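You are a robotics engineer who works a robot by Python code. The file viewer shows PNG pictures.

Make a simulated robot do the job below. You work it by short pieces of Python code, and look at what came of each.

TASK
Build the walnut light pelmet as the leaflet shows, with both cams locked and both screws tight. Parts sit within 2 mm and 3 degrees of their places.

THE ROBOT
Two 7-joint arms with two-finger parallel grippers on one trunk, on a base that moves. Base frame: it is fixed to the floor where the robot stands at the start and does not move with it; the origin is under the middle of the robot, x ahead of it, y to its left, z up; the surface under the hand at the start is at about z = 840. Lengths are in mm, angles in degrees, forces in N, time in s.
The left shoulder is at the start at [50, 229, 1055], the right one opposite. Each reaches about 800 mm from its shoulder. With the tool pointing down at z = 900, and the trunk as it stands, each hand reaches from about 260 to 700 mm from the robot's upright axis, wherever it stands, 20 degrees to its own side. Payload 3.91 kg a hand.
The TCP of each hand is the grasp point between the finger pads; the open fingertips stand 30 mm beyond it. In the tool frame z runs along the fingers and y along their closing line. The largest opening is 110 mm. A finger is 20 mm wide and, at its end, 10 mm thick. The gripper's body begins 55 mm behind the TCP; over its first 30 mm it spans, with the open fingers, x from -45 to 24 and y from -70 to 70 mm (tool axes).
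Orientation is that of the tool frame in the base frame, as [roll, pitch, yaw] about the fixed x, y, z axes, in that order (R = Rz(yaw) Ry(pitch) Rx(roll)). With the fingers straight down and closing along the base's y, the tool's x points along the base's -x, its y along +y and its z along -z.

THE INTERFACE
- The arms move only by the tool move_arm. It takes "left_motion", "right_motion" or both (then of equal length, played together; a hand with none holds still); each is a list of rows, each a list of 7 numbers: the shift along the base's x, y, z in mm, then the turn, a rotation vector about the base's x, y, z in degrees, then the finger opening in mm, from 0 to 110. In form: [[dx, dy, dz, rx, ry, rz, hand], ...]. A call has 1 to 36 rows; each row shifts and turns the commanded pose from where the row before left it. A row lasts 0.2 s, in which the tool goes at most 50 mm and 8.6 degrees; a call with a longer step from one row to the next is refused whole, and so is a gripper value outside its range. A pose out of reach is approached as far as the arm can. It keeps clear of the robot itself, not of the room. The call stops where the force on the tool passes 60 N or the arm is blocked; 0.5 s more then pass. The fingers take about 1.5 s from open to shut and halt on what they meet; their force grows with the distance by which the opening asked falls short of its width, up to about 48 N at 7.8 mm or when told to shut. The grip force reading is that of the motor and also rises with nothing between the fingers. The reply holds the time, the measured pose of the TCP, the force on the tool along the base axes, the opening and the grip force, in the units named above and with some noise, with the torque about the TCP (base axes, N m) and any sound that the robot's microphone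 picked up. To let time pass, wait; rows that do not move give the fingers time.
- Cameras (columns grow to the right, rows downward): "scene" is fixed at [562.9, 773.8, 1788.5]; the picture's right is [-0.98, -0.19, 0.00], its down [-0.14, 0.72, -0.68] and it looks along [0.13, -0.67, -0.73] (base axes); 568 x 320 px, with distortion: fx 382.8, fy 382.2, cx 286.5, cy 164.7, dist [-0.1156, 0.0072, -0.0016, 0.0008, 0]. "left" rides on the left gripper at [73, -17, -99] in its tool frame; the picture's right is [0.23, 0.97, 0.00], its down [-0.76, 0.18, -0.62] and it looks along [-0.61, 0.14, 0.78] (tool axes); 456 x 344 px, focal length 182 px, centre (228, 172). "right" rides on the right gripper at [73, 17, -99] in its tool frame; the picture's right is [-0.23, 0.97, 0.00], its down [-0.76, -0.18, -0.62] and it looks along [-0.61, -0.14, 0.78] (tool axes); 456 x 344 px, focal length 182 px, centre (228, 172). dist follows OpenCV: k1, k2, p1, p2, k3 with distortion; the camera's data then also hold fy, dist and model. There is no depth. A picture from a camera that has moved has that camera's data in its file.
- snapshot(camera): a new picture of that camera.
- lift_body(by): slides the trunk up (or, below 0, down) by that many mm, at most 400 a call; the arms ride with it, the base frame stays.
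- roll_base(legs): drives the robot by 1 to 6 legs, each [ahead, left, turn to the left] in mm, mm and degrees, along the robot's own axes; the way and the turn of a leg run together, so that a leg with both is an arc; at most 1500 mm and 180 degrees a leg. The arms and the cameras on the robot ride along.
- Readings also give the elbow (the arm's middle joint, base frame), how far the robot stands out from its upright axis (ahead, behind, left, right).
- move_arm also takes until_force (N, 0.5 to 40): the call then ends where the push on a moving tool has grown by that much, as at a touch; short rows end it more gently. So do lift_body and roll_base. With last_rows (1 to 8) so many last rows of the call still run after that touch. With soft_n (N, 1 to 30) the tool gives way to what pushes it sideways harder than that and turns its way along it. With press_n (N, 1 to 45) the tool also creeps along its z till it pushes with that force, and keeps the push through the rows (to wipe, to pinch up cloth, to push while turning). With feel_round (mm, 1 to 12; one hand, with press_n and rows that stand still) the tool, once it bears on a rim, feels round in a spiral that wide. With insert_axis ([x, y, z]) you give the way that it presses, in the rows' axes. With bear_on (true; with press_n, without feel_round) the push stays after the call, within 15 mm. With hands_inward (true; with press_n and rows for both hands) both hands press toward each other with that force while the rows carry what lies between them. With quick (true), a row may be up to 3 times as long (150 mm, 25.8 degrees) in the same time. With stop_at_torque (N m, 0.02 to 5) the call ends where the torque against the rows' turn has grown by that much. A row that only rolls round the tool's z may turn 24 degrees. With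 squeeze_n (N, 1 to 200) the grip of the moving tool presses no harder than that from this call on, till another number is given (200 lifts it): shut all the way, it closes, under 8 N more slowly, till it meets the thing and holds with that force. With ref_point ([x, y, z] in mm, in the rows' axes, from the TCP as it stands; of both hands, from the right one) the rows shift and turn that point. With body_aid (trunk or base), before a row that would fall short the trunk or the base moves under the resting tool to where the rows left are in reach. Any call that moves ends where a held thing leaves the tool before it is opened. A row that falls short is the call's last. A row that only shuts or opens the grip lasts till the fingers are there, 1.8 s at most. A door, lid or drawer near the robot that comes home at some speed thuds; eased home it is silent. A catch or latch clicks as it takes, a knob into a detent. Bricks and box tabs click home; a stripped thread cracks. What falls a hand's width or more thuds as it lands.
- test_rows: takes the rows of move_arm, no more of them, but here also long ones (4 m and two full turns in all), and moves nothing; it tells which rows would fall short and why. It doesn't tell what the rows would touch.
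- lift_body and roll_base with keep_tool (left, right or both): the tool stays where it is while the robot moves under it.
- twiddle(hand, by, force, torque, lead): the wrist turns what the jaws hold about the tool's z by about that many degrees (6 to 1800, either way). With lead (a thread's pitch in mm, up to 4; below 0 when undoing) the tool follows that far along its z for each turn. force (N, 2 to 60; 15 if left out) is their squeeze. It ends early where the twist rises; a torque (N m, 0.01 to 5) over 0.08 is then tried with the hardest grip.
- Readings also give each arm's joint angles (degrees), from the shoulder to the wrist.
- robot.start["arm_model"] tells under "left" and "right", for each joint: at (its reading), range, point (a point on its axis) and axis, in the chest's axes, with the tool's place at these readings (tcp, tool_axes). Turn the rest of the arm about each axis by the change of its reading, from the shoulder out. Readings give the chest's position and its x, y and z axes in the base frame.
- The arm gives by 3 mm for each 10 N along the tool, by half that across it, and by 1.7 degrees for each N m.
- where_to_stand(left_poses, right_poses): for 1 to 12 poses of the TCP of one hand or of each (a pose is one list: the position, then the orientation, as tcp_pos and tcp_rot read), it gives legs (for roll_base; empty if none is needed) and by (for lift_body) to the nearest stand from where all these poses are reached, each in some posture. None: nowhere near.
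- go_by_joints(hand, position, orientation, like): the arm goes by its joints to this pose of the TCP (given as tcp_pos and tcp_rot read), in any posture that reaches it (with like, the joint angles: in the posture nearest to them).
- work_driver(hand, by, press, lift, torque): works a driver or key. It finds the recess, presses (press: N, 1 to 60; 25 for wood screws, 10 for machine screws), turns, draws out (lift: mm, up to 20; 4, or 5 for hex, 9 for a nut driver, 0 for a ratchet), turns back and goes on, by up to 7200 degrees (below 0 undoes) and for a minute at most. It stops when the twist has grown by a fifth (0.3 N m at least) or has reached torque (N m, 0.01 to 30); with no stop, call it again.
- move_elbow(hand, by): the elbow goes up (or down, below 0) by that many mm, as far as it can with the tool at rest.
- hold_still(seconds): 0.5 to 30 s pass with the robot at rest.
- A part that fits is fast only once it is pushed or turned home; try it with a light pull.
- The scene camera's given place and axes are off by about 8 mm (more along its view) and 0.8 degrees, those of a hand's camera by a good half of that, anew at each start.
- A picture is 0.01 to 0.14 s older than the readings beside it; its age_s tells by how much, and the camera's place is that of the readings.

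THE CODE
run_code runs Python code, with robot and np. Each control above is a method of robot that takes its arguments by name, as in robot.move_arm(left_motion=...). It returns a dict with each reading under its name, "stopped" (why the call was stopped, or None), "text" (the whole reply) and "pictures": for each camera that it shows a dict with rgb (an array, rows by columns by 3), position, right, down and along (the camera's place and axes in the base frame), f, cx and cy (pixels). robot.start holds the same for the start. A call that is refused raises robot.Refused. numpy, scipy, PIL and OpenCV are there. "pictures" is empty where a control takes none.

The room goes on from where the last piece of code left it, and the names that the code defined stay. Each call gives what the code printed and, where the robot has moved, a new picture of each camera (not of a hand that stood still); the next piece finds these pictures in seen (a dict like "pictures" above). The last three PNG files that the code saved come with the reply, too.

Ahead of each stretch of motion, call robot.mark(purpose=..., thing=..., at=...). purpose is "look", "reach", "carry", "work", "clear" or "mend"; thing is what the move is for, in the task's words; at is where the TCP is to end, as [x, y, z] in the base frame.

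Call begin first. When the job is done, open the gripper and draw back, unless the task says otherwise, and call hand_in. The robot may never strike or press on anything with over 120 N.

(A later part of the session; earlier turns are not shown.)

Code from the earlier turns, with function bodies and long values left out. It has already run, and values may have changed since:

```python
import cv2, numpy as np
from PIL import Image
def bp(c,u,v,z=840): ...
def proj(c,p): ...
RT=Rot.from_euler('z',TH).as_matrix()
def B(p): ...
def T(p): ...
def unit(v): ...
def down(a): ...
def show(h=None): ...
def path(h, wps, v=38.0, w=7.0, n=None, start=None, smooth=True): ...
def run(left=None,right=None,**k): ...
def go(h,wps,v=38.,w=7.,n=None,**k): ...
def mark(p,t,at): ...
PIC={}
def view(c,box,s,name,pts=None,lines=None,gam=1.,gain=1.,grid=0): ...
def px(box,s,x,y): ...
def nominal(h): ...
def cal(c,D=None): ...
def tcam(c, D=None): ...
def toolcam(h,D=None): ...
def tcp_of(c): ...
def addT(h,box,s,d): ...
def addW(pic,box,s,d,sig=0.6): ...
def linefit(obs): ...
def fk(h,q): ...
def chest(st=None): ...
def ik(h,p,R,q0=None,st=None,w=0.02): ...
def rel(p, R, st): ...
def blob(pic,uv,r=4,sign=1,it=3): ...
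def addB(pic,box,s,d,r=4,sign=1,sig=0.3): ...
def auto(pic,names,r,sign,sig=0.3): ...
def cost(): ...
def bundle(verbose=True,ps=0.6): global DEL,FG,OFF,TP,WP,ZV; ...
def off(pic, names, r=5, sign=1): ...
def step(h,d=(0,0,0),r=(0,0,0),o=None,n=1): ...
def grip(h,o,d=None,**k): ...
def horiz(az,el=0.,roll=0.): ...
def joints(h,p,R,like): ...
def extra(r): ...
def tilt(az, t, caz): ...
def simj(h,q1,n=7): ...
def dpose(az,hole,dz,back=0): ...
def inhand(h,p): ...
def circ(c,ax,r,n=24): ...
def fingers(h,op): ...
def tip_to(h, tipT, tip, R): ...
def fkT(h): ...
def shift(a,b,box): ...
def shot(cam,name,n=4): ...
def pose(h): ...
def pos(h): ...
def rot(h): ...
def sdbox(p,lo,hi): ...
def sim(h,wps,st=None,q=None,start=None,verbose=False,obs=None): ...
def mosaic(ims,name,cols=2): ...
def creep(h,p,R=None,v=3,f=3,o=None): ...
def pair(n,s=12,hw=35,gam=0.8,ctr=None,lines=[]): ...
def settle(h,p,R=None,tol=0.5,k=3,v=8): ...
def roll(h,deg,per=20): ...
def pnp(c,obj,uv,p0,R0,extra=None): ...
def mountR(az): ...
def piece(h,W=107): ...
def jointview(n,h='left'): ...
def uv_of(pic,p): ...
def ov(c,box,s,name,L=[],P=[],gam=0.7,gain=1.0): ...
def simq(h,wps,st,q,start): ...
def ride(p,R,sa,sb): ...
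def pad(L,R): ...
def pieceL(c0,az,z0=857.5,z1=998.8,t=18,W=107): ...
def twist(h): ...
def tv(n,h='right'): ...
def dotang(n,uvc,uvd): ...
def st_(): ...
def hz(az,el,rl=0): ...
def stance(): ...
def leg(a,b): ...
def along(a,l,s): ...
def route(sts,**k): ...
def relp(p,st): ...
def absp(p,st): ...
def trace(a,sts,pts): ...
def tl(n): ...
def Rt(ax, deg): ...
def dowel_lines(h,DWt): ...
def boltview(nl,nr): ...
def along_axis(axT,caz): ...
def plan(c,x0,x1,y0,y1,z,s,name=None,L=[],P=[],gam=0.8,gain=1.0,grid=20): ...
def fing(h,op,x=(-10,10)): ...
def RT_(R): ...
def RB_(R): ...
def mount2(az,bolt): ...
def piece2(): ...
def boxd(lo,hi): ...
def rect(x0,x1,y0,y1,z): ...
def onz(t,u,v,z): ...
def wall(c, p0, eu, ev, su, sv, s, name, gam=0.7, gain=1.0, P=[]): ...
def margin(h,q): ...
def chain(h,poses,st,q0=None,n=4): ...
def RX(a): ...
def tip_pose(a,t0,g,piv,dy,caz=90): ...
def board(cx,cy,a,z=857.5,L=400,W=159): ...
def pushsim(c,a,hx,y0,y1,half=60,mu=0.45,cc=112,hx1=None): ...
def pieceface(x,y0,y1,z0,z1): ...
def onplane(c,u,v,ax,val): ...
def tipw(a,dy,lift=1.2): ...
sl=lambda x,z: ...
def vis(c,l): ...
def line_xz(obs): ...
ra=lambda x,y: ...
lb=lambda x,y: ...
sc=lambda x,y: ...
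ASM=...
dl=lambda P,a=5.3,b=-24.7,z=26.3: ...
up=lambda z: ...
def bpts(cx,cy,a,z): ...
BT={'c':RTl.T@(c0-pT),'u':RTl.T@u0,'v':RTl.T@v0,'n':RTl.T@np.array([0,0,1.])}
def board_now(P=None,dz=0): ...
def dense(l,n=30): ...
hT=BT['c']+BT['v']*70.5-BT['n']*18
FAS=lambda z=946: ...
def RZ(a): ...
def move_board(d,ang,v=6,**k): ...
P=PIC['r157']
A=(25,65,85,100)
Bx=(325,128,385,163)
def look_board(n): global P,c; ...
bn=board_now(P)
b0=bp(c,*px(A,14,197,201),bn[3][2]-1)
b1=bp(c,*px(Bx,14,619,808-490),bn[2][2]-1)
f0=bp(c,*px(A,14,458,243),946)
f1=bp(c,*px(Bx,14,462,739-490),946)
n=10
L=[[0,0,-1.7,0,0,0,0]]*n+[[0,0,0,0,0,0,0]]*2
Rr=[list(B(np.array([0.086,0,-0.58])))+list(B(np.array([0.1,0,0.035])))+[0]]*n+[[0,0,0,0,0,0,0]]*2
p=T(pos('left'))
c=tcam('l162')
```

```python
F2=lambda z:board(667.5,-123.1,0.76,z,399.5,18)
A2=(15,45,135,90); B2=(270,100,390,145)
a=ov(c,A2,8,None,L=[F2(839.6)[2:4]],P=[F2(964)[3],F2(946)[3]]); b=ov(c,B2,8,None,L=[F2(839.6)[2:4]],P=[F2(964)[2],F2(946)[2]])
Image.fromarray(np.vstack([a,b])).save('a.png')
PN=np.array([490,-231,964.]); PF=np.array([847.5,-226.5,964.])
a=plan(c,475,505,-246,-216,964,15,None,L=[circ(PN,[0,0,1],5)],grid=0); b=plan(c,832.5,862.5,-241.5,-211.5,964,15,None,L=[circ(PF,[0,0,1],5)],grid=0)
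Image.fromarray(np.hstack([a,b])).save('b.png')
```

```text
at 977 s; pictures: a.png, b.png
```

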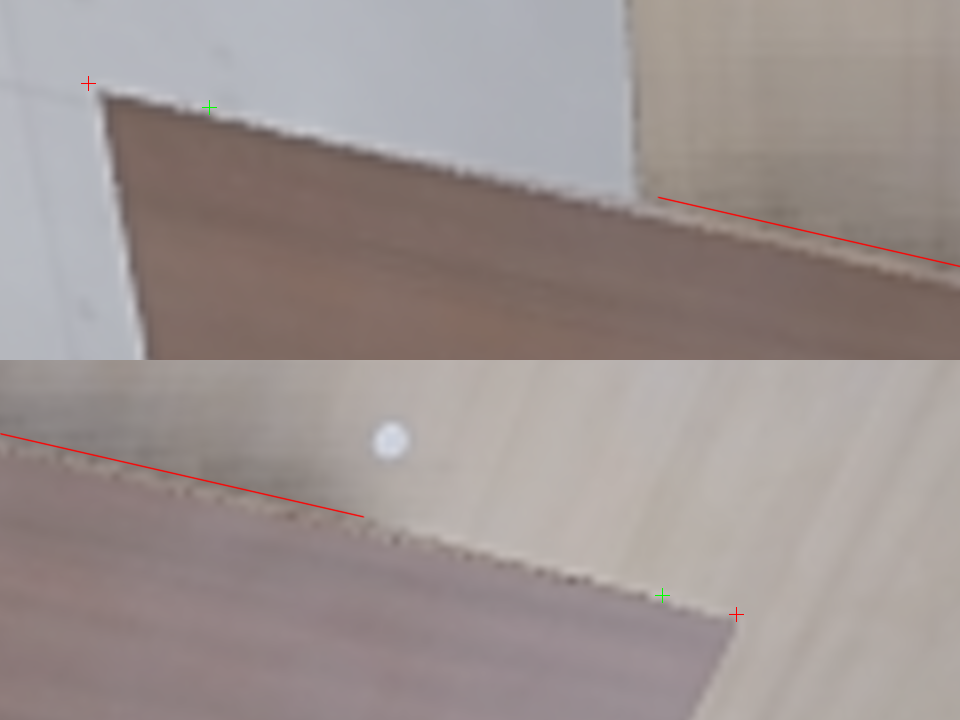

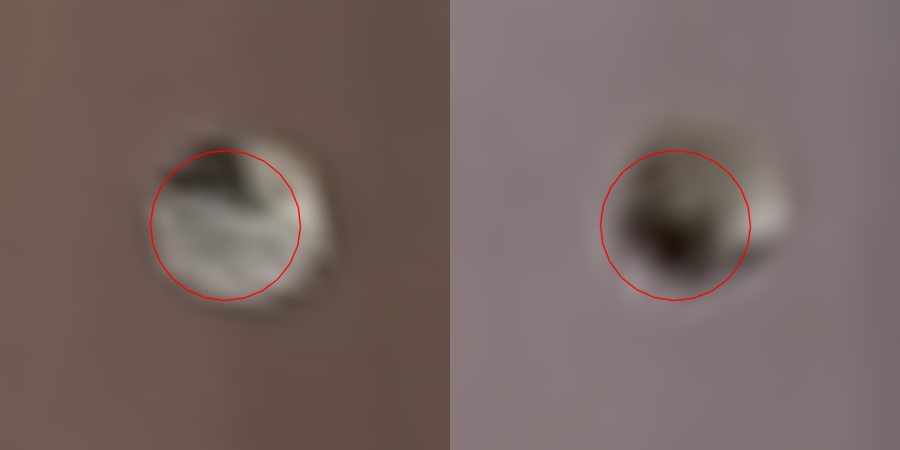

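```python
PN=np.array([490.2,-231.3,964.]); PF=np.array([848,-227.2,964.])
tt=15; sdir=np.array([-np.cos(np.radians(tt)),0,np.sin(np.radians(tt))]); sG=np.array([10,0,30])-4*np.array([np.sin(np.radians(tt)),0,np.cos(np.radians(tt))]); sTip=sG+42*sdir; print(sG,sTip)
def ins_pose(Ph,az,h):
    R=horiz(az,tt); return (Ph+np.array([0,0,h])-T(R@sTip),R)
qLv=np.array([85,40,-85,90,-85,95,-20.]); qRv=np.array([80,25,-85,90,20,-60,-90.])
for st in [(60,-370,15,1155),(70,-330,20,1155),(40,-400,10,1155),(100,-420,20,1155)]:
    for az in (-50,-30,-10):
        o=chain('left',[(PN+np.array([0,0,100]),down(az)),ins_pose(PN,az,0)],st,q0=qLv,n=6)[-1]
        print(st,'L',az,np.round(o[0]).astype(int).tolist(),o[1],o[2].round(),relp(o[3],st).round())
    for az in (40,55):
        o=chain('right',[ins_pose(PF,az,0)],st,q0=qRv)[-1]
        print(st,'R',az,np.round(o[0]).astype(int).tolist(),o[1],o[2].round(),relp(o[3],st).round())
```

```text
[ 8.96  0.   26.14] [-31.6    0.    37.01]
(60, -370, 15, 1155) L -50 [57, 56, -73, 122, -106, 16, -5] 0.0 [ 143.  144. 1057.] [ 362.  214. 1053.]
(60, -370, 15, 1155) L -30 [39, 47, -58, 133, -164, 40, 44] 0.0 [135. 112. 988.] [ 302.  172. 1053.]
(60, -370, 15, 1155) L -10 [133, -9, -147, 136, -164, 78, 160] 23.2 [ 291. -132. 1350.] [ 250.   83. 1064.]
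(60, -370, 15, 1155) R 40 [84, 16, -101, 49, 17, -8, -101] 0.0 [ 476. -567. 1121.] [ 607. -155. 1053.]
(60, -370, 15, 1155) R 55 [85, 13, -106, 33, 6, 20, -89] 0.0 [ 475. -550. 1121.] [ 636. -202. 1053.]
(70, -330, 20, 1155) L -50 [55, 43, -72, 121, -121, 22, 7] 0.0 [ 159.  157. 1025.] [ 356.  147. 1053.]
(70, -330, 20, 1155) L -30 [35, 31, -57, 131, -164, 48, 33] 0.1 [143.  97. 937.] [ 293.  111. 1053.]
(70, -330, 20, 1155) L -10 [138, -23, -144, 132, -164, 75, 170] 8.9 [ 272. -153. 1352.] [ 240.   44. 1056.]
(70, -330, 20, 1155) R 40 [82, 35, -95, 68, 13, -14, -102] 0.0 [ 497. -589. 1115.] [ 568. -242. 1053.]
(70, -330, 20, 1155) R 55 [86, 33, -104, 57, 7, 12, -94] 0.0 [ 500. -582. 1132.] [ 593. -291. 1053.]
(40, -400, 10, 1155) L -50 [52, 64, -67, 121, -84, 15, -26] 0.0 [ 124.  123. 1070.] [ 367.  271. 1053.]
(40, -400, 10, 1155) L -30 [38, 59, -56, 133, -164, 33, 50] 0.0 [ 120.  108. 1025.] [ 311.  224. 1053.]
(40, -400, 10, 1155) L -10 [-6, -23, -4, 138, -164, 65, -35] 13.1 [  62. -288.  870.] [ 277.  175. 1043.]
(40, -400, 10, 1155) R 40 [82, -11, -114, 8, 1, 11, -72] 9.0 [ 407. -489. 1104.] [ 633.  -76. 1054.]
(40, -400, 10, 1155) R 55 [81, -7, -102, 8, -3, 25, -84] 28.2 [ 415. -507. 1105.] [ 642. -114. 1056.]
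(100, -420, 20, 1155) L -50 [48, 60, -63, 123, -79, 21, -35] 0.0 [ 107.  101. 1047.] [ 359.  242. 1053.]
(100, -420, 20, 1155) L -30 [46, 59, -66, 136, -163, 29, 49] 0.0 [ 107.   97. 1038.] [ 296.  206. 1053.]
(100, -420, 20, 1155) L -10 [-12, -23, -11, 142, -164, 68, -36] 4.7 [  75. -318.  873.] [ 250.  155. 1050.]
(100, -420, 20, 1155) R 40 [80, 23, -92, 65, 11, -23, -102] 0.0 [ 532. -616. 1105.] [ 570. -147. 1053.]
(100, -420, 20, 1155) R 55 [86, 24, -104, 57, 12, 2, -96] 0.0 [ 535. -618. 1130.] [ 596. -196. 1053.]
at 977 s; pictures: none, as the robot has not moved
```

```python
tt=20; sdir=np.array([-np.cos(np.radians(tt)),0,np.sin(np.radians(tt))]); sG=np.array([10,0,30])-4*np.array([np.sin(np.radians(tt)),0,np.cos(np.radians(tt))]); sTip=sG+42*sdir; print(sG,sTip)
for st in [(150,-420,20,1155),(170,-460,25,1155),(130,-450,15,1155),(200,-500,35,1155)]:
    for az in (-90,-70):
        o=chain('left',[(PN+np.array([0,0,100]),down(az)),ins_pose(PN,az,0)],st,q0=qLv,n=6)[-1]
        print(st,'L',az,np.round(o[0]).astype(int).tolist(),o[1],o[2].round(),relp(o[3],st).round())
    for az in (75,95):
        o=chain('right',[(PF+np.array([-150,-100,100]),down(az)),ins_pose(PF,az,0)],st,q0=[80,25,-80,70,80,-90,-150],n=6)[-1]
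        print(st,'R',az,np.round(o[0]).astype(int).tolist(),o[1],o[2].round(),relp(o[3],st).round())
def pick_pose(head,tip):
    d=unit(np.array([tip[0]-head[0],tip[1]-head[1],0.])); az=np.degrees(np.arctan2(d[1],d[0])); R=tilt(az,tt,az+180)
    return np.array([head[0],head[1],843.6])+8*d-T(R@sG),R
pA=pick_pose((521,219),(555,183)); pB=pick_pose((505,273),(552,289))
for st in [(100,150,0,1155),(80,100,0,1155),(100,200,0,1155),(100,100,10,1155)]:
    for h,pp,nm,q0 in [('right',pA,'A',[70,20,-75,90,75,-85,110]),('right',pB,'B',[70,20,-75,90,75,-85,50]),('left',pA,'A',[70,40,-75,90,-75,85,140]),('left',pB,'B',[70,40,-75,90,-75,85,-130])]:
        o=chain(h,[pp],st,q0=q0)[-1]; print(st,h,nm,np.round(o[0]).astype(int).tolist(),o[1],margin(h,o[0]).min().round())
```

```text
[ 8.63  0.   26.24] [-30.84   0.    40.61]
(150, -420, 20, 1155) L -90 [54, 49, -57, 102, -47, 70, -73] 0.0 [ 212.   83. 1035.] [ 455.  255. 1072.]
(150, -420, 20, 1155) L -70 [48, 60, -57, 118, -54, 46, -60] 0.0 [ 155.  102. 1050.] [ 384.  267. 1072.]
(150, -420, 20, 1155) R 75 [104, 15, -147, 55, 57, 34, -115] 0.0 [ 579. -583. 1211.] [ 604. -226. 1072.]
(150, -420, 20, 1155) R 95 [85, 5, -139, 8, 31, 70, -95] 9.1 [ 569. -525. 1113.] [ 655. -254. 1073.]
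(170, -460, 25, 1155) L -90 [56, 47, -58, 97, -44, 77, -77] 0.0 [ 200.   45. 1039.] [ 474.  259. 1072.]
(170, -460, 25, 1155) L -70 [49, 59, -56, 114, -49, 53, -66] 0.0 [ 136.   60. 1050.] [ 405.  277. 1072.]
(170, -460, 25, 1155) R 75 [107, 20, -145, 65, 64, 27, -124] 0.0 [ 613. -612. 1224.] [ 580. -233. 1072.]
(170, -460, 25, 1155) R 95 [93, 14, -140, 30, 34, 59, -101] 0.0 [ 614. -572. 1157.] [ 642. -269. 1072.]
(130, -450, 15, 1155) L -90 [55, 57, -59, 99, -40, 71, -79] 0.0 [ 204.   67. 1059.] [ 458.  317. 1072.]
(130, -450, 15, 1155) L -70 [50, 69, -59, 116, -43, 46, -70] 0.0 [ 145.   85. 1082.] [ 387.  323. 1072.]
(130, -450, 15, 1155) R 75 [89, -3, -147, 18, 42, 45, -92] 0.2 [ 529. -553. 1135.] [ 648. -149. 1072.]
(130, -450, 15, 1155) R 95 [85, -3, -137, 7, 29, 59, -94] 43.0 [ 526. -549. 1115.] [ 653. -168. 1076.]
(200, -500, 35, 1155) L -90 [60, 38, -60, 88, -45, 87, -80] 0.0 [ 192.   -9. 1035.] [ 510.  223. 1072.]
(200, -500, 35, 1155) L -70 [52, 50, -56, 105, -49, 65, -69] 0.0 [ 124.    1. 1032.] [ 445.  253. 1072.]
(200, -500, 35, 1155) R 75 [106, 38, -133, 81, 74, 11, -147] 0.0 [ 677. -665. 1213.] [ 529. -281. 1072.]
(200, -500, 35, 1155) R 95 [102, 32, -136, 60, 32, 41, -108] 0.0 [ 679. -631. 1198.] [ 584. -327. 1072.]
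(100, 150, 0, 1155) right A [74, -4, -91, 82, 59, -101, 132] 0.0 14.0
(100, 150, 0, 1155) right B [69, -2, -88, 90, 50, -87, 73] 0.0 21.0
(100, 150, 0, 1155) left A [22, 6, -28, 114, -157, 109, 172] 0.0 0.0
(100, 150, 0, 1155) left B [66, 37, -85, 120, -131, 95, -80] 0.0 20.0
(80, 100, 0, 1155) right A [75, -15, -92, 65, 60, -98, 127] 0.0 8.0
(80, 100, 0, 1155) right B [71, -12, -89, 74, 52, -83, 69] 0.0 11.0
(80, 100, 0, 1155) left A [25, 16, -26, 112, -146, 106, 172] 0.0 0.0
(80, 100, 0, 1155) left B [66, 45, -83, 119, -130, 90, -88] 0.0 25.0
(100, 200, 0, 1155) right A [73, 5, -91, 92, 58, -102, 132] 0.0 13.0
(100, 200, 0, 1155) right B [67, 7, -87, 99, 49, -88, 72] 0.0 27.0
(100, 200, 0, 1155) left A [22, -2, -31, 109, -164, 109, 172] 1.4 0.0
(100, 200, 0, 1155) left B [68, 27, -87, 115, -130, 97, -76] 0.0 18.0
(100, 100, 10, 1155) right A [73, -1, -90, 81, 60, -103, 138] 0.0 12.0
(100, 100, 10, 1155) right B [69, 0, -87, 88, 49, -89, 78] 0.0 23.0
(100, 100, 10, 1155) left A [31, 11, -36, 107, -145, 104, 172] 0.0 0.0
(100, 100, 10, 1155) left B [68, 33, -86, 114, -130, 90, -91] 0.0 25.0
at 977 s; pictures: none, as the robot has not moved
```

```python
F1=(100,200,0); sF1=list(F1)+[1154]; s=list(stance())+[1154]
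mark('clear','top board',(700,-380,1010))
grip('right',34)
show('right')
pr,Rr_=ride([505,170,1010],RT.T@pA[1],sF1,s); pl,Rl=ride([500,470,1020],RT.T@pB[1],sF1,s); print(pr,pl)
p=T(pos('right'))
wr=[(p+np.array([0,-55,0]),None,34),((690,-380,1000),hz(88,30,130),30),((700,-440,1030),hz(70,70,200),26),(pr,RT@Rr_,24)]
wl=[((600,-170,1070),down(0),10),(pl,RT@Rl,24)]
qr=sim('right',wr,obs=ASM,verbose=True); ql=sim('left',wl,obs=ASM,verbose=True)
print(T(Rr_[:,2]*0+RT@Rr_[:,2]),Rr_[:,0],Rl[:,2],Rl[:,0])
trace(stance(),[(150,-620,25),F1],[relp(pr,s),relp(pl,s)])
```

```text
right T [ 669.2  -263.12  953.91] z [-0.005, 1.0, -0.018] x [1.0, 0.005, 0.001] op 33.8 gf 0.1 F [ 0.38  0.11 -0.1 ] M [-0.02, -0.02, 0.01]
    j [52.4, 11.9, -83.3, 93.8, -34.4, -34.4, -2.2] elbow [ 828.49 -709.7   967.5 ]
base T [ 425.83 -732.94] hd 45.1 chest z 1154.0 t 978.8 stopped None
[ 732.96 -467.24 1010.  ] [ 516.93 -259.02 1020.  ]
0 [ 669.2  -307.96  953.91] [ 50.53  17.42 -84.23 102.29 -34.83 -37.39  -3.33] 0.0 [ 840.95 -745.36  963.75]
1 [ 672.11 -326.76  960.35] [ 51.96  20.06 -84.55 108.52 -25.64 -42.75  -4.63] 0.0 [ 851.9  -753.92  971.83]
2 [ 675.87 -337.94  968.67] [ 54.1   21.26 -83.61 113.05 -14.55 -48.4   -4.82] 0.0 [ 860.09 -754.62  982.18]
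3 [ 679.62 -349.12  977.  ] [ 55.97  22.26 -81.75 116.82  -4.13 -53.7   -4.01] 0.0 [ 866.9  -755.15  991.63]
4 [ 683.38 -360.3   985.33] [ 57.65  23.1  -79.15 119.8    5.95 -58.62  -2.44] 0.0 [ 872.75 -755.61 1000.48]
5 [ 687.14 -371.48  993.66] [ 59.16  23.85 -75.99 121.97  15.87 -63.12  -0.31] 0.0 [ 877.91 -756.17 1008.79]
6 [ 690.23 -381.39 1000.69] [ 59.91  23.85 -72.71 123.32  23.41 -68.16   3.1 ] 0.0 [ 879.74 -754.7  1013.13]
7 [ 691.2 -387.2 1003.6] [ 59.27  21.54 -70.59 123.98  24.09 -75.88   9.76] 0.0 [ 873.11 -744.94 1008.85]
8 [ 692.17 -393.02 1006.51] [ 58.83  19.09 -68.4  124.14  25.3  -83.27  16.21] 0.0 [ 866.   -734.37 1005.53]
9 [ 693.14 -398.84 1009.42] [ 58.47  16.54 -66.07 123.84  26.88 -90.28  22.5 ] 0.0 [ 858.37 -723.53 1002.79]
10 [ 694.11 -404.65 1012.33] [ 58.11  13.97 -63.55 123.13  28.71 -96.87  28.65] 0.0 [ 850.25 -712.88 1000.34]
11 [ 695.08 -410.47 1015.24] [  57.68   11.42  -60.85  122.06   30.65 -103.03   34.68] 0.0 [ 841.68 -702.74  997.93]
12 [ 696.05 -416.29 1018.14] [  57.16    8.9   -57.94  120.71   32.6  -108.77   40.63] 0.0 [ 832.7  -693.3   995.39]
13 [ 697.02 -422.11 1021.05] [  56.51    6.44  -54.86  119.16   34.47 -114.11   46.52] 0.0 [ 823.35 -684.66  992.63]
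14 [ 697.99 -427.92 1023.96] [  60.8     7.7   -56.1   117.48   42.42 -115.     57.95] 0.0 [ 835.6  -681.67 1012.79]
15 [ 698.96 -433.74 1026.87] [  64.52    9.01  -57.07  115.74   50.26 -115.     68.52] 0.0 [ 846.06 -680.97 1030.95]
16 [ 699.93 -439.56 1029.78] [  66.97    9.99  -57.18  114.01   57.05 -115.     77.72] 0.0 [ 852.91 -681.5  1043.41]
17 [ 705.14 -444.25 1026.88] [  70.38   11.23  -61.05  113.55   59.29 -115.     88.11] 0.0 [ 860.67 -682.21 1059.86]
18 [ 710.7  -448.85 1023.5 ] [  73.98   12.14  -65.24  112.78   61.74 -115.     98.41] 0.0 [ 866.78 -682.07 1077.35]
19 [ 716.27 -453.45 1020.13] [  77.46   12.68  -69.27  111.62   64.62 -115.    108.35] 0.0 [ 870.94 -681.29 1094.37]
20 [ 721.83 -458.05 1016.75] [  80.68   12.93  -73.05  110.13   67.82 -115.    117.84] 0.0 [ 873.37 -680.11 1110.15]
21 [ 727.39 -462.64 1013.38] [  83.54   12.96  -76.51  108.34   71.22 -115.    126.83] 0.0 [ 874.48 -678.79 1124.14]
22 [ 732.96 -467.24 1010.  ] [  85.98   12.87  -79.64  106.34   74.73 -115.    135.33] 0.0 [ 874.72 -677.55 1136.08]
right end q [  85.98   12.87  -79.64  106.34   74.73 -115.    135.33] el [ 874.72 -677.55 1136.08] err 0 near: {'hand-board': (31, 0)}
0 [ 676.08 -152.73 1079.91] [105.66  32.31 -95.68  72.2  -91.98  94.49  75.  ] 0.0 [ 379.09 -244.47 1225.65]
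1 [ 668.07 -154.55 1078.87] [105.53  34.42 -95.11  74.36 -90.99  94.16  66.63] 0.0 [ 368.31 -241.26 1223.76]
2 [ 660.07 -156.37 1077.82] [105.36  36.35 -94.54  76.15 -89.91  94.03  58.08] 0.0 [ 358.39 -238.62 1221.71]
3 [ 652.06 -158.18 1076.78] [105.15  38.1  -93.97  77.62 -88.75  94.12  49.39] 0.0 [ 349.35 -236.48 1219.59]
4 [ 644.05 -160.   1075.74] [104.9   39.69 -93.43  78.81 -87.55  94.42  40.61] 0.0 [ 341.19 -234.76 1217.45]
5 [ 636.05 -161.82 1074.7 ] [104.64  41.1  -92.92  79.76 -86.35  94.94  31.77] 0.0 [ 333.88 -233.4  1215.35]
6 [ 628.04 -163.64 1073.65] [104.37  42.36 -92.45  80.52 -85.17  95.66  22.9 ] 0.0 [ 327.39 -232.32 1213.35]
7 [ 620.03 -165.45 1072.61] [104.1   43.47 -92.03  81.13 -84.05  96.58  14.05] 0.0 [ 321.67 -231.47 1211.46]
8 [ 612.02 -167.27 1071.57] [103.84  44.44 -91.67  81.65 -83.03  97.66   5.24] 0.0 [ 316.62 -230.81 1209.71]
9 [ 604.02 -169.09 1070.52] [103.6   45.31 -91.38  82.1  -82.12  98.89  -3.52] 0.0 [ 312.17 -230.3  1208.11]
10 [ 596.93 -173.29 1068.15] [103.51  46.27 -91.39  84.09 -82.33  99.6  -11.07] 0.0 [ 307.08 -229.92 1206.94]
11 [ 590.78 -179.88 1064.45] [103.55  47.45 -91.65  87.71 -83.61  99.61 -17.43] 0.0 [ 300.75 -229.65 1205.99]
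12 [ 584.62 -186.48 1060.75] [103.6   48.69 -91.92  91.39 -84.97  99.49 -23.78] 0.0 [ 294.12 -229.51 1204.98]
13 [ 578.47 -193.07 1057.04] [103.65  49.98 -92.18  95.13 -86.38  99.23 -30.12] 0.0 [ 287.19 -229.52 1203.88]
14 [ 572.32 -199.67 1053.34] [103.69  51.34 -92.45  98.89 -87.84  98.84 -36.48] 0.0 [ 279.92 -229.69 1202.67]
15 [ 566.16 -206.26 1049.63] [103.73  52.76 -92.72 102.65 -89.35  98.32 -42.88] 0.0 [ 272.32 -230.04 1201.34]
16 [ 560.01 -212.86 1045.93] [103.76  54.26 -92.99 106.4  -90.88  97.66 -49.35] 0.0 [ 264.37 -230.62 1199.87]
17 [ 553.85 -219.45 1042.22] [103.77  55.83 -93.27 110.11 -92.42  96.87 -55.89] 0.0 [ 256.03 -231.43 1198.24]
18 [ 547.7  -226.05 1038.52] [103.77  57.49 -93.56 113.76 -93.98  95.94 -62.55] 0.0 [ 247.3  -232.53 1196.43]
19 [ 541.54 -232.64 1034.82] [103.74  59.24 -93.85 117.33 -95.52  94.88 -69.34] 0.0 [ 238.14 -233.96 1194.42]
20 [ 535.39 -239.24 1031.11] [103.7   61.08 -94.15 120.8  -97.03  93.68 -76.3 ] 0.0 [ 228.55 -235.76 1192.2 ]
21 [ 529.23 -245.83 1027.41] [103.62  63.03 -94.46 124.13 -98.5   92.34 -83.45] 0.0 [ 218.51 -237.99 1189.77]
22 [ 523.08 -252.43 1023.7 ] [103.52  65.08 -94.79 127.32 -99.89  90.86 -90.81] 0.0 [ 208.02 -240.71 1187.12]
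23 [ 516.93 -259.02 1020.  ] [ 103.39   67.25  -95.13  130.33 -101.18   89.24  -98.43] 0.0 [ 197.1  -243.98 1184.26]
left end q [ 103.39   67.25  -95.13  130.33 -101.18   89.24  -98.43] el [ 197.1  -243.98 1184.26] err 0 near: {}
[ 0.34 -0.01 -0.94] [-0.94  0.03 -0.34] [ 0.15  0.31 -0.94] [-0.41 -0.84 -0.34]
[ 353. -714.   40.] [[683.0, -476.0], [486.0, -250.0]]
[ 283. -689.   35.] [[632.0, -481.0], [455.0, -238.0]]
[ 215. -657.   30.] [[581.0, -481.0], [426.0, -223.0]]
[ 150. -620.   25.] [[530.0, -476.0], [398.0, -206.0]]
[ 104. -418.   19.] [[497.0, -317.0], [396.0, -34.0]]
[  80. -213.   12.] [[482.0, -154.0], [412.0, 137.0]]
[79. -6.  6.] [[485.0, 8.0], [447.0, 306.0]]
[100. 200.   0.] [[505.0, 170.0], [500.0, 470.0]]
at 979 s; pictures: scene, right
```

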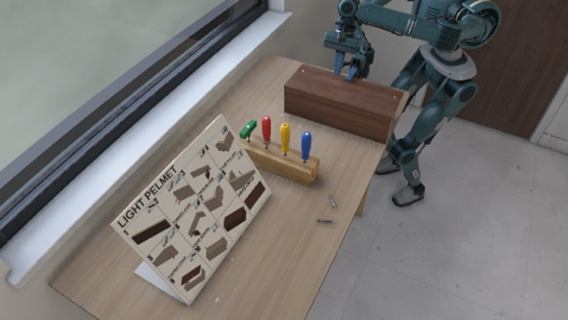

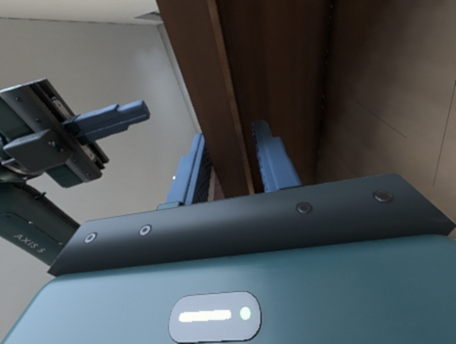

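```python
pr,Rr_=ride([535,150,1020],RT.T@down(133),sF1,s); pl,Rl=ride([520,460,1030],RT.T@pB[1],sF1,s)
wr=[(p+np.array([0,-58,0]),None,34),((700,-375,995),hz(88,28,125),30),((735,-420,1020),hz(70,62,195),26),(pr,RT@Rr_,24)]
wl=[((605,-165,1070),down(0),10),(pl,RT@Rl,24)]
qr=sim('right',wr,obs=ASM); ql=sim('left',wl,obs=ASM)
Rr=path('right',wr,w=8); L=path('left',wl,w=8); n=max(len(L),len(Rr)); print(n)
Rr=path('right',wr[:1],v=20)+path('right',wr[1:],w=8,start=(B(wr[0][0]),rot('right'),34))
L=path('left',wl,w=8,n=len(Rr)); L,Rr=pad(L,Rr)
print(len(L),robot.test_rows(left_motion=L[:36],right_motion=Rr[:36])['text'])
run(left=L,right=Rr)
show()
mark('reach','screw',pA[0])
r=route([(150,-620,25),F1])
show()
shot('right','r163',n=8); shot('left','l163',n=8); shot('scene','s163',n=8)
plan(tcam('r163'),470,590,160,310,843.6,6,'a.png',L=[[[521,219,0],[555,183,0]],[[505,273,0],[552,289,0]]],grid=10)
```

```text
right end q [  75.28   18.07  -61.58   98.56   78.51 -115.    121.42] el [ 886.23 -707.88 1086.92] err 0 near: {'hand-board': (31, 0)}
left end q [104.05  63.06 -94.58 125.83 -99.96  89.69 -98.87] el [ 218.16 -238.22 1190.86] err 0 near: {}
28
32 every row is in reach
left T [ 535.52 -252.4  1030.83] z [0.154, 0.307, -0.939] x [-0.416, -0.842, -0.343] op 23.7 gf 0.1 F [-0.11 -0.34 -0.7 ] M [0.01, 0.0, -0.02]
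    j [103.9, 63.3, -93.4, 127.1, -99.5, 90.6, -98.3] elbow [ 214.78 -231.42 1189.8 ]
right T [ 769.   -460.93 1018.55] z [0.001, -0.004, -1.0] x [-0.999, 0.036, -0.001] op 24.2 gf 0.1 F [0.76 0.95 0.4 ] M [0.01, -0.01, 0.0]
    j [82.1, 22.1, -69.9, 100.3, 85.6, -108.2, 123.4] elbow [ 902.6 -714.8 1116.3]
base T [ 425.83 -732.94] hd 45.1 chest z 1153.0 t 985.8 stopped None
left T [ 511.59  472.19 1031.94] z [0.325, 0.108, -0.94] x [-0.89, -0.302, -0.342] op 23.7 gf 0.0 F [ 0.25 -0.14  0.1 ] M [0.07, 0.02, -0.03]
    j [103.8, 63.2, -93.4, 127.1, -99.5, 90.6, -98.2] elbow [ 300.85  710.6  1190.9 ]
right T [ 526.62  159.78 1019.01] z [-0.001, -0.003, -1.0] x [-0.68, 0.733, -0.002] op 24.2 gf 0.0 F [-0.74 -0.32  0.1 ] M [-0.03, 0.01, 0.01]
    j [82.1, 22.1, -69.9, 100.3, 85.6, -108.2, 123.3] elbow [ 440.92 -113.3  1116.6 ]
base T [ 96.37 214.15] hd -0.1 chest z 1151.4 t 995.8 stopped None
at 996 s; pictures: scene, right, left, a.png
```

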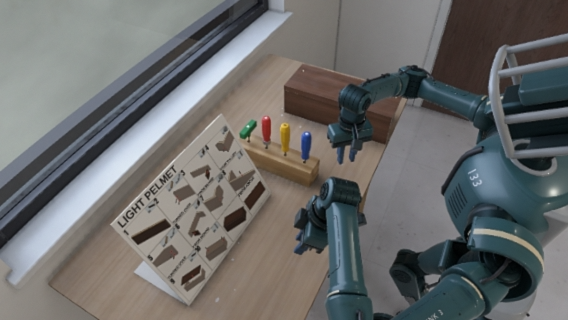

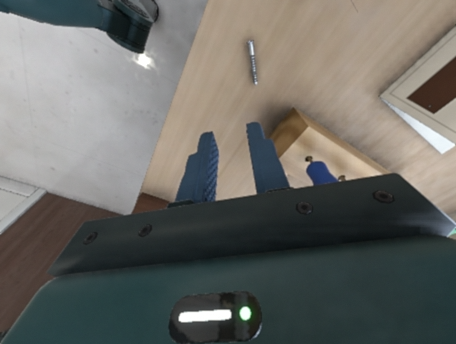

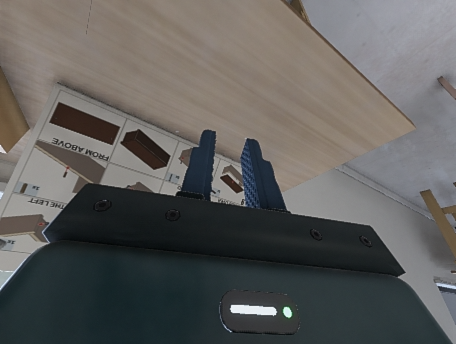

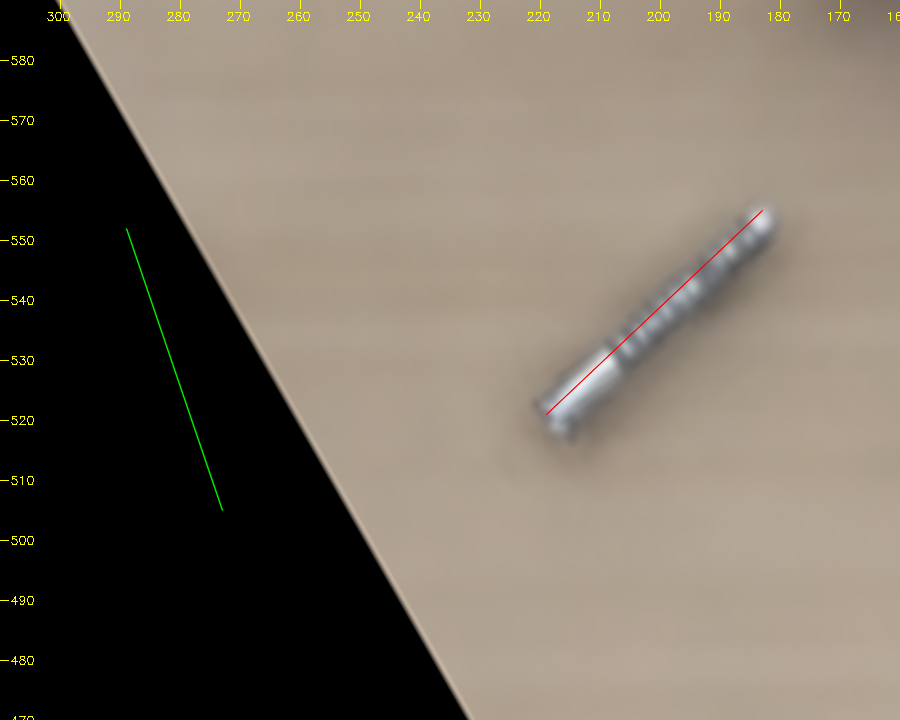

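```python
hA,tA=(519.3,218.3),(555,181.5)
pA=pick_pose(hA,tA); print(pA[0])
go('right',[(pA[0]+np.array([-4,2,70]),tilt(-46,14,134),22),(pA[0]+np.array([0,0,16]),pA[1],20)],v=28)
show('right')
shot('right','r164',n=8); shot('left','l164',n=4)
P=PIC['r164']; g0=P['tcp']+P['R']@sG; d0=P['R']@sdir
plan(tcam('r164'),500,570,170,240,843.6,12,'a.png',L=[[g0-8*d0,g0+42*d0]],P=[g0],grid=10)
```

```text
[524.27 213.18 871.21]
right T [525.14 211.54 886.73] z [0.237, -0.246, -0.94] x [-0.656, 0.673, -0.341] op 21.1 gf 0.3 F [ 0.81  0.44 -0.6 ] M [0.02, 0.01, 0.04]
    j [82.3, 8.2, -97.2, 95.9, 67.4, -96.7, 134.5] elbow [ 454.01  -39.77 1105.9 ]
base T [ 96.27 214.13] hd -0.1 chest z 1150.9 t 997.7 stopped None
at 998 s; pictures: scene, right, a.png
```

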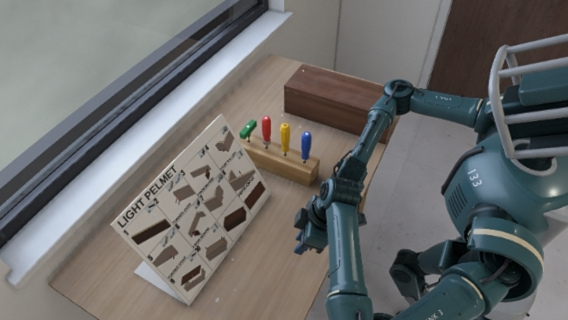

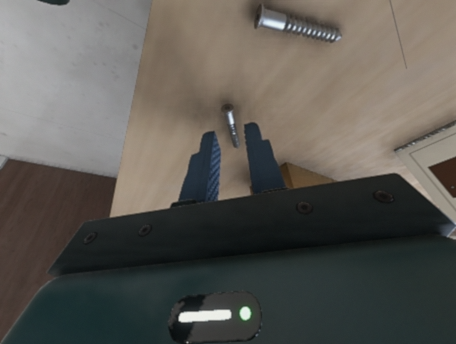

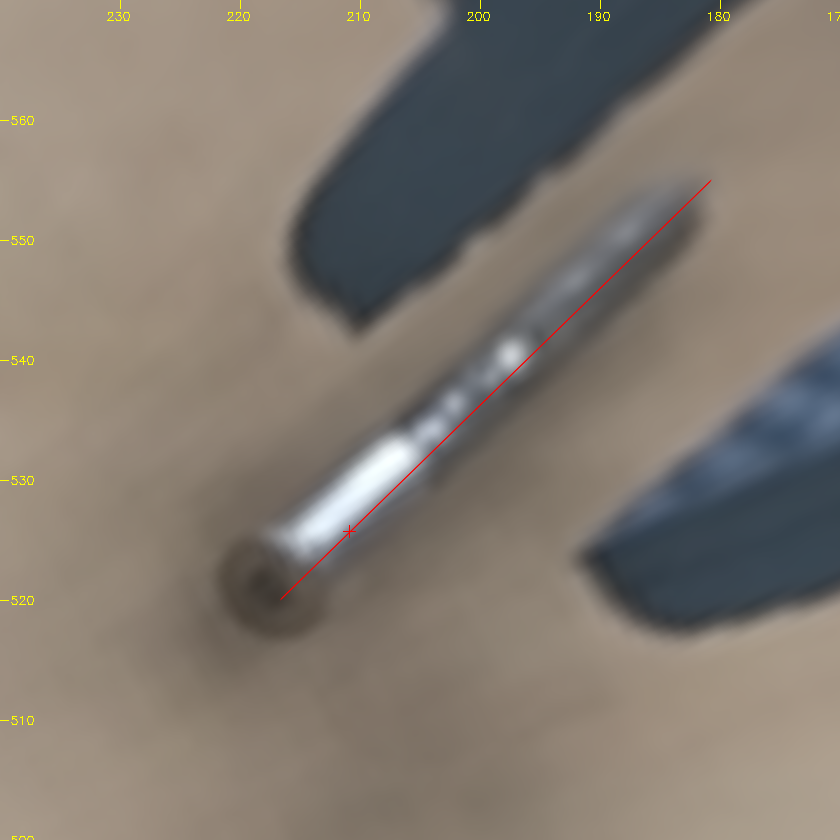

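```python
plan(tcam('r164'),490,570,250,310,843.6,12,'b.png',L=[[[505,273,0],[552,289,0]]],grid=10)
p=T(pos('right'))
r=go('right',[((p[0]+0.5,p[1]+0.8,876),None,18),((p[0]+0.5,p[1]+0.8,869.5),None,17)],v=3,until_force=3)
show('right')
grip('right',0,squeeze_n=200)
show('right')
mark('carry','screw',(820,-250,1010))
p=T(pos('right'))
go('right',[(p+np.array([0,0,10]),None,0),(p+np.array([-3,-10,60]),None,0)],v=20)
show('right')
shot('right','r165',n=8)
ov(tv('r165'),(205,105,265,175),12,'a.png',L=[circ(sG-8*sdir,sdir,5),[sG,sTip]])
```

```text
STOP stopped in row 8 (right hand): the force on the tool changed by as much as was asked; the commanded pose now lies on the row's line, as far along as the tool got
right T [523.99 213.4  871.24] z [0.236, -0.244, -0.941] x [-0.656, 0.674, -0.34] op 16.6 gf 0.1 F [-0.56 -0.58  1.2 ] M [0.01, 0.01, 0.03]
    j [80.7, 7.6, -98.3, 94.8, 65.8, -95.6, 134.7] elbow [ 456.69  -35.76 1099.1 ]
base T [ 96.27 214.13] hd -0.1 chest z 1150.9 t 1000.2 stopped stopped in row 8 (right hand): the force on the tool changed by as much as was asked; the commanded pose now lies on the row's line, as far along as the tool got
right T [523.87 213.36 871.25] z [0.236, -0.244, -0.941] x [-0.656, 0.674, -0.34] op 5.4 gf 48.0 F [0.36 0.21 0.2 ] M [-0.02, 0.04, -0.02]
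    j [80.7, 7.6, -98.3, 94.8, 65.8, -95.6, 134.7] elbow [ 456.69  -35.76 1099.1 ]
base T [ 96.27 214.13] hd -0.1 chest z 1150.9 t 1000.7 stopped None
right T [521.28 203.1  931.23] z [0.237, -0.244, -0.94] x [-0.657, 0.672, -0.34] op 5.4 gf 48.2 F [-0.49 -0.46  0.2 ] M [-0.01, -0.01, 0.0]
    j [85.5, 10.4, -92.7, 99.7, 70.9, -101.5, 134.2] elbow [ 453.46  -50.35 1123.8 ]
base T [ 96.3  214.03] hd -0.1 chest z 1150.9 t 1002.1 stopped None
at 1002 s; pictures: scene, right, b.png, a.png
```

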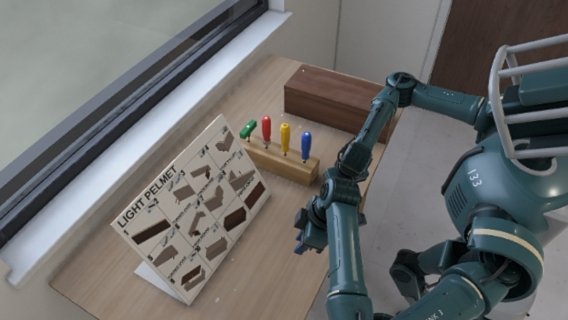

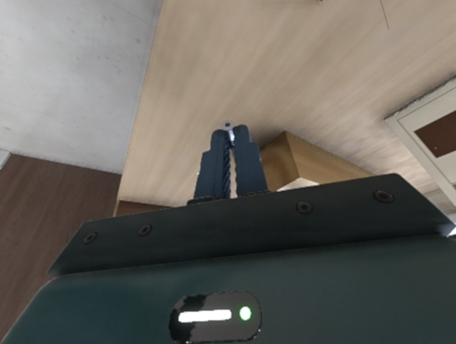

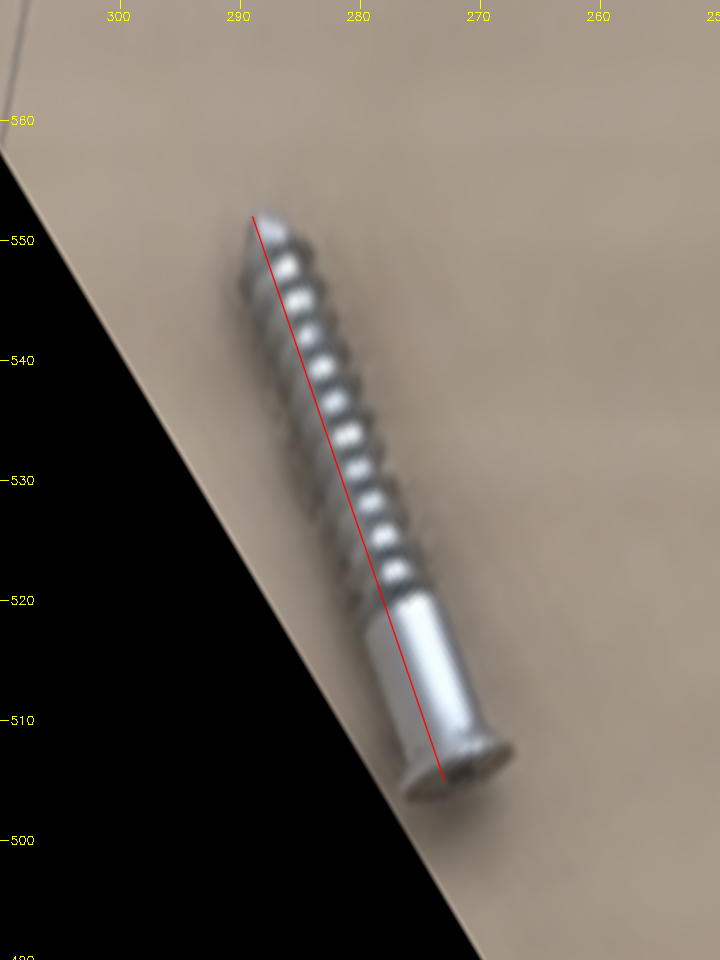

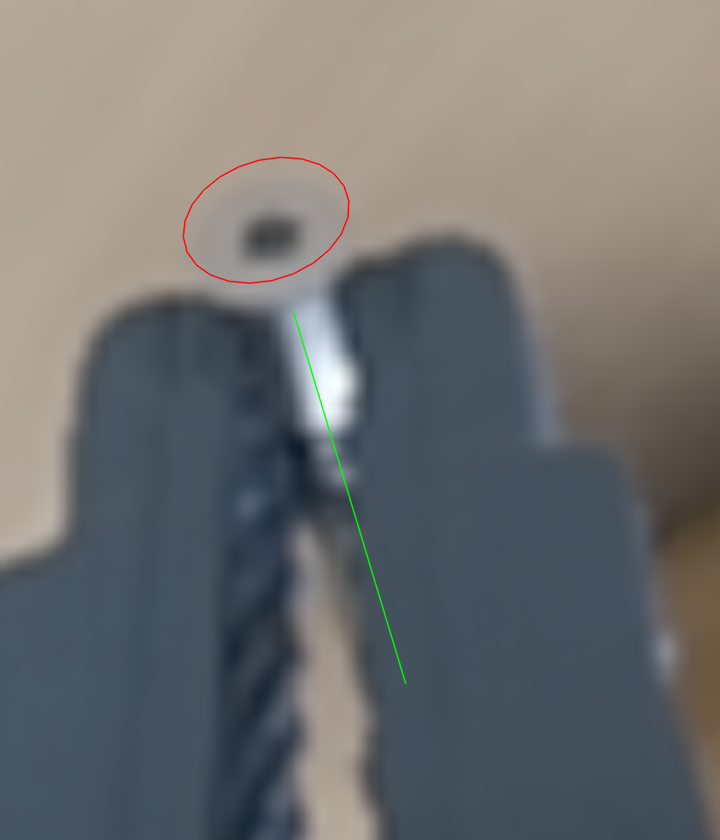

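```python
hB,tB=(505.6,272),(552.5,288.2); pB=pick_pose(hB,tB); print(pB[0])
F2s=(190,-480,30)
wr=[((520,130,985),down(180),0),((530,50,1030),hz(5,70,110),0),((550,10,1060),hz(5,42,50),0),((566,14,1065),horiz(5,20),0)]
wl=[((512,400,990),pB[1],22),(pB[0]+np.array([-2,15,60]),pB[1],21),(pB[0]+np.array([0,0,16]),pB[1],20)]
qr=sim('right',wr,obs=ASM,verbose=False); ql=sim('left',wl,obs=ASM)
Rr=path('right',wr,w=8); L=path('left',wl,v=22); print(len(Rr),len(L))
L=[[0,0,0,0,0,0,24]]*(len(Rr)-len(L))+L
print(robot.test_rows(left_motion=L[:36],right_motion=Rr[:36])['text'])
```

```text
[512.35 274.33 871.21]
right end q [  97.84   64.16 -103.74  140.59   15.84  -69.95  -89.85] el [ 297.27 -285.86 1167.  ] err 0 near: {}
left end q [  86.56   23.23 -102.69  113.35 -117.34   85.91  -66.91] el [ 438.61  546.82 1128.94] err 0 near: {}
33 14
every row is in reach
at 1002 s; pictures: scene
```

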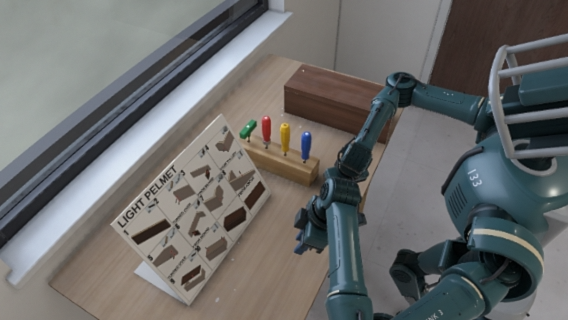

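```python
wr=[((525,125,985),down(180),0),((560,40,1035),hz(5,70,110),0),((610,-5,1065),hz(5,42,50),0),((660,-10,1070),horiz(5,20),0)]
qr=sim('right',wr,obs=ASM)
Rr=path('right',wr,w=8); L=path('left',wl,v=22)
L=[[0,0,0,0,0,0,24]]*(len(Rr)-len(L)-4)+L+[[0,0,0,0,0,0,20]]*4
mark('reach','screw',pB[0])
run(left=L,right=Rr)
show()
shot('left','l166',n=8)
P=PIC['l166']; g0=P['tcp']+P['R']@sG; d0=P['R']@sdir
plan(tcam('l166'),490,560,245,315,843.6,12,'a.png',L=[[g0-8*d0,g0+42*d0]],P=[g0],grid=10)
```

```text
right end q [  96.93   60.09 -101.26  120.67   20.36  -55.16  -96.42] el [ 316.26 -274.29 1167.72] err 0 near: {}
left T [512.67 273.26 884.75] z [0.325, 0.115, -0.939] x [-0.89, -0.3, -0.345] op 20.6 gf 0.2 F [ 0.76 -0.09  0.3 ] M [0.03, -0.0, -0.02]
    j [86.3, 22.7, -102.8, 113.1, -117.7, 86.1, -67.0] elbow [ 439.75  546.28 1127.2 ]
right T [ 659.35  -11.08 1070.87] z [0.937, 0.08, -0.341] x [0.34, 0.022, 0.94] op 5.4 gf 48.2 F [-0.84  0.38  0.1 ] M [-0.04, 0.02, 0.01]
    j [96.5, 60.6, -100.9, 121.1, 20.1, -55.4, -96.1] elbow [ 316.47 -277.74 1169.3 ]
base T [ 96.27 214.13] hd -0.1 chest z 1150.9 t 1009.2 stopped None
at 1009 s; pictures: scene, right, left, a.png
```

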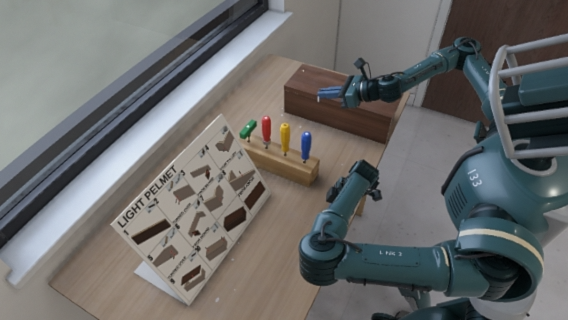

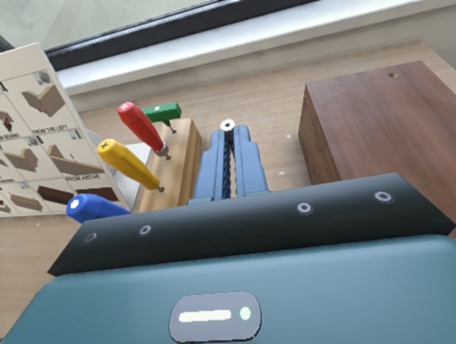

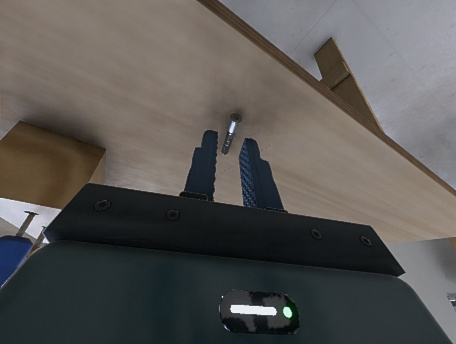

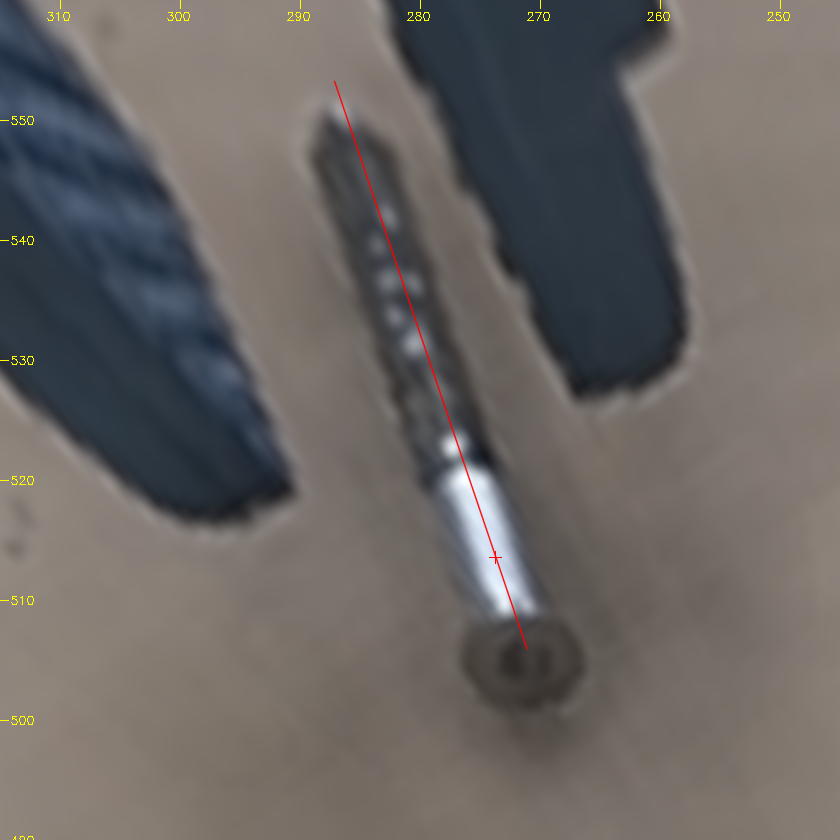

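```python
p=T(pos('left'))
r=go('left',[((p[0]-0.8,p[1],876),None,18),((p[0]-0.8,p[1],869.3),None,17)],v=3,until_force=3)
show('left')
grip('left',0,squeeze_n=200)
show('left')
mark('carry','screw',(480,-215,1010))
p=T(pos('left'))
go('left',[(p+np.array([0,0,10]),None,0),(p+np.array([0,10,60]),None,0)],v=20)
show('left')
shot('left','l167',n=8); shot('right','r167',n=8)
a=ov(tl('l167'),(200,105,260,175),8,None,L=[circ(sG-8*sdir,sdir,5),[sG,sTip]]); b=ov(tv('r167'),(200,105,260,175),8,None,L=[circ(sG-8*sdir,sdir,5),[sG,sTip]])
Image.fromarray(np.hstack([a,b])).save('a.png')
```

```text
STOP stopped in row 7 (left hand): the force on the tool changed by as much as was asked; the commanded pose now lies on the row's line, as far along as the tool got
left T [512.28 272.89 871.55] z [0.327, 0.116, -0.938] x [-0.888, -0.301, -0.347] op 17.1 gf 0.2 F [0.8  0.13 0.  ] M [-0.01, 0.01, 0.01]
    j [84.9, 22.3, -104.0, 112.5, -119.6, 85.1, -66.4] elbow [ 440.55  546.41 1121.2 ]
base T [ 96.3  214.03] hd -0.1 chest z 1151.4 t 1011.3 stopped stopped in row 7 (left hand): the force on the tool changed by as much as was asked; the commanded pose now lies on the row's line, as far along as the tool got
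left T [511.31 273.13 871.09] z [0.329, 0.114, -0.937] x [-0.888, -0.3, -0.348] op 5.5 gf 48.1 F [-0.1  -0.03  0.5 ] M [-0.02, 0.0, 0.0]
    j [84.9, 22.5, -104.1, 112.7, -119.7, 85.1, -66.3] elbow [ 436.81  542.82 1120.6 ]
base T [ 96.3  214.03] hd -0.1 chest z 1151.5 t 1011.9 stopped None
left T [511.52 282.64 932.17] z [0.326, 0.115, -0.938] x [-0.889, -0.3, -0.346] op 5.5 gf 48.1 F [-0.23 -0.28 -0.1 ] M [0.03, 0.02, 0.0]
    j [91.0, 25.3, -98.8, 116.4, -111.9, 89.6, -68.6] elbow [ 435.28  558.   1151.8 ]
base T [ 96.3  214.03] hd -0.1 chest z 1151.5 t 1013.3 stopped None
at 1013 s; pictures: scene, left, a.png
```

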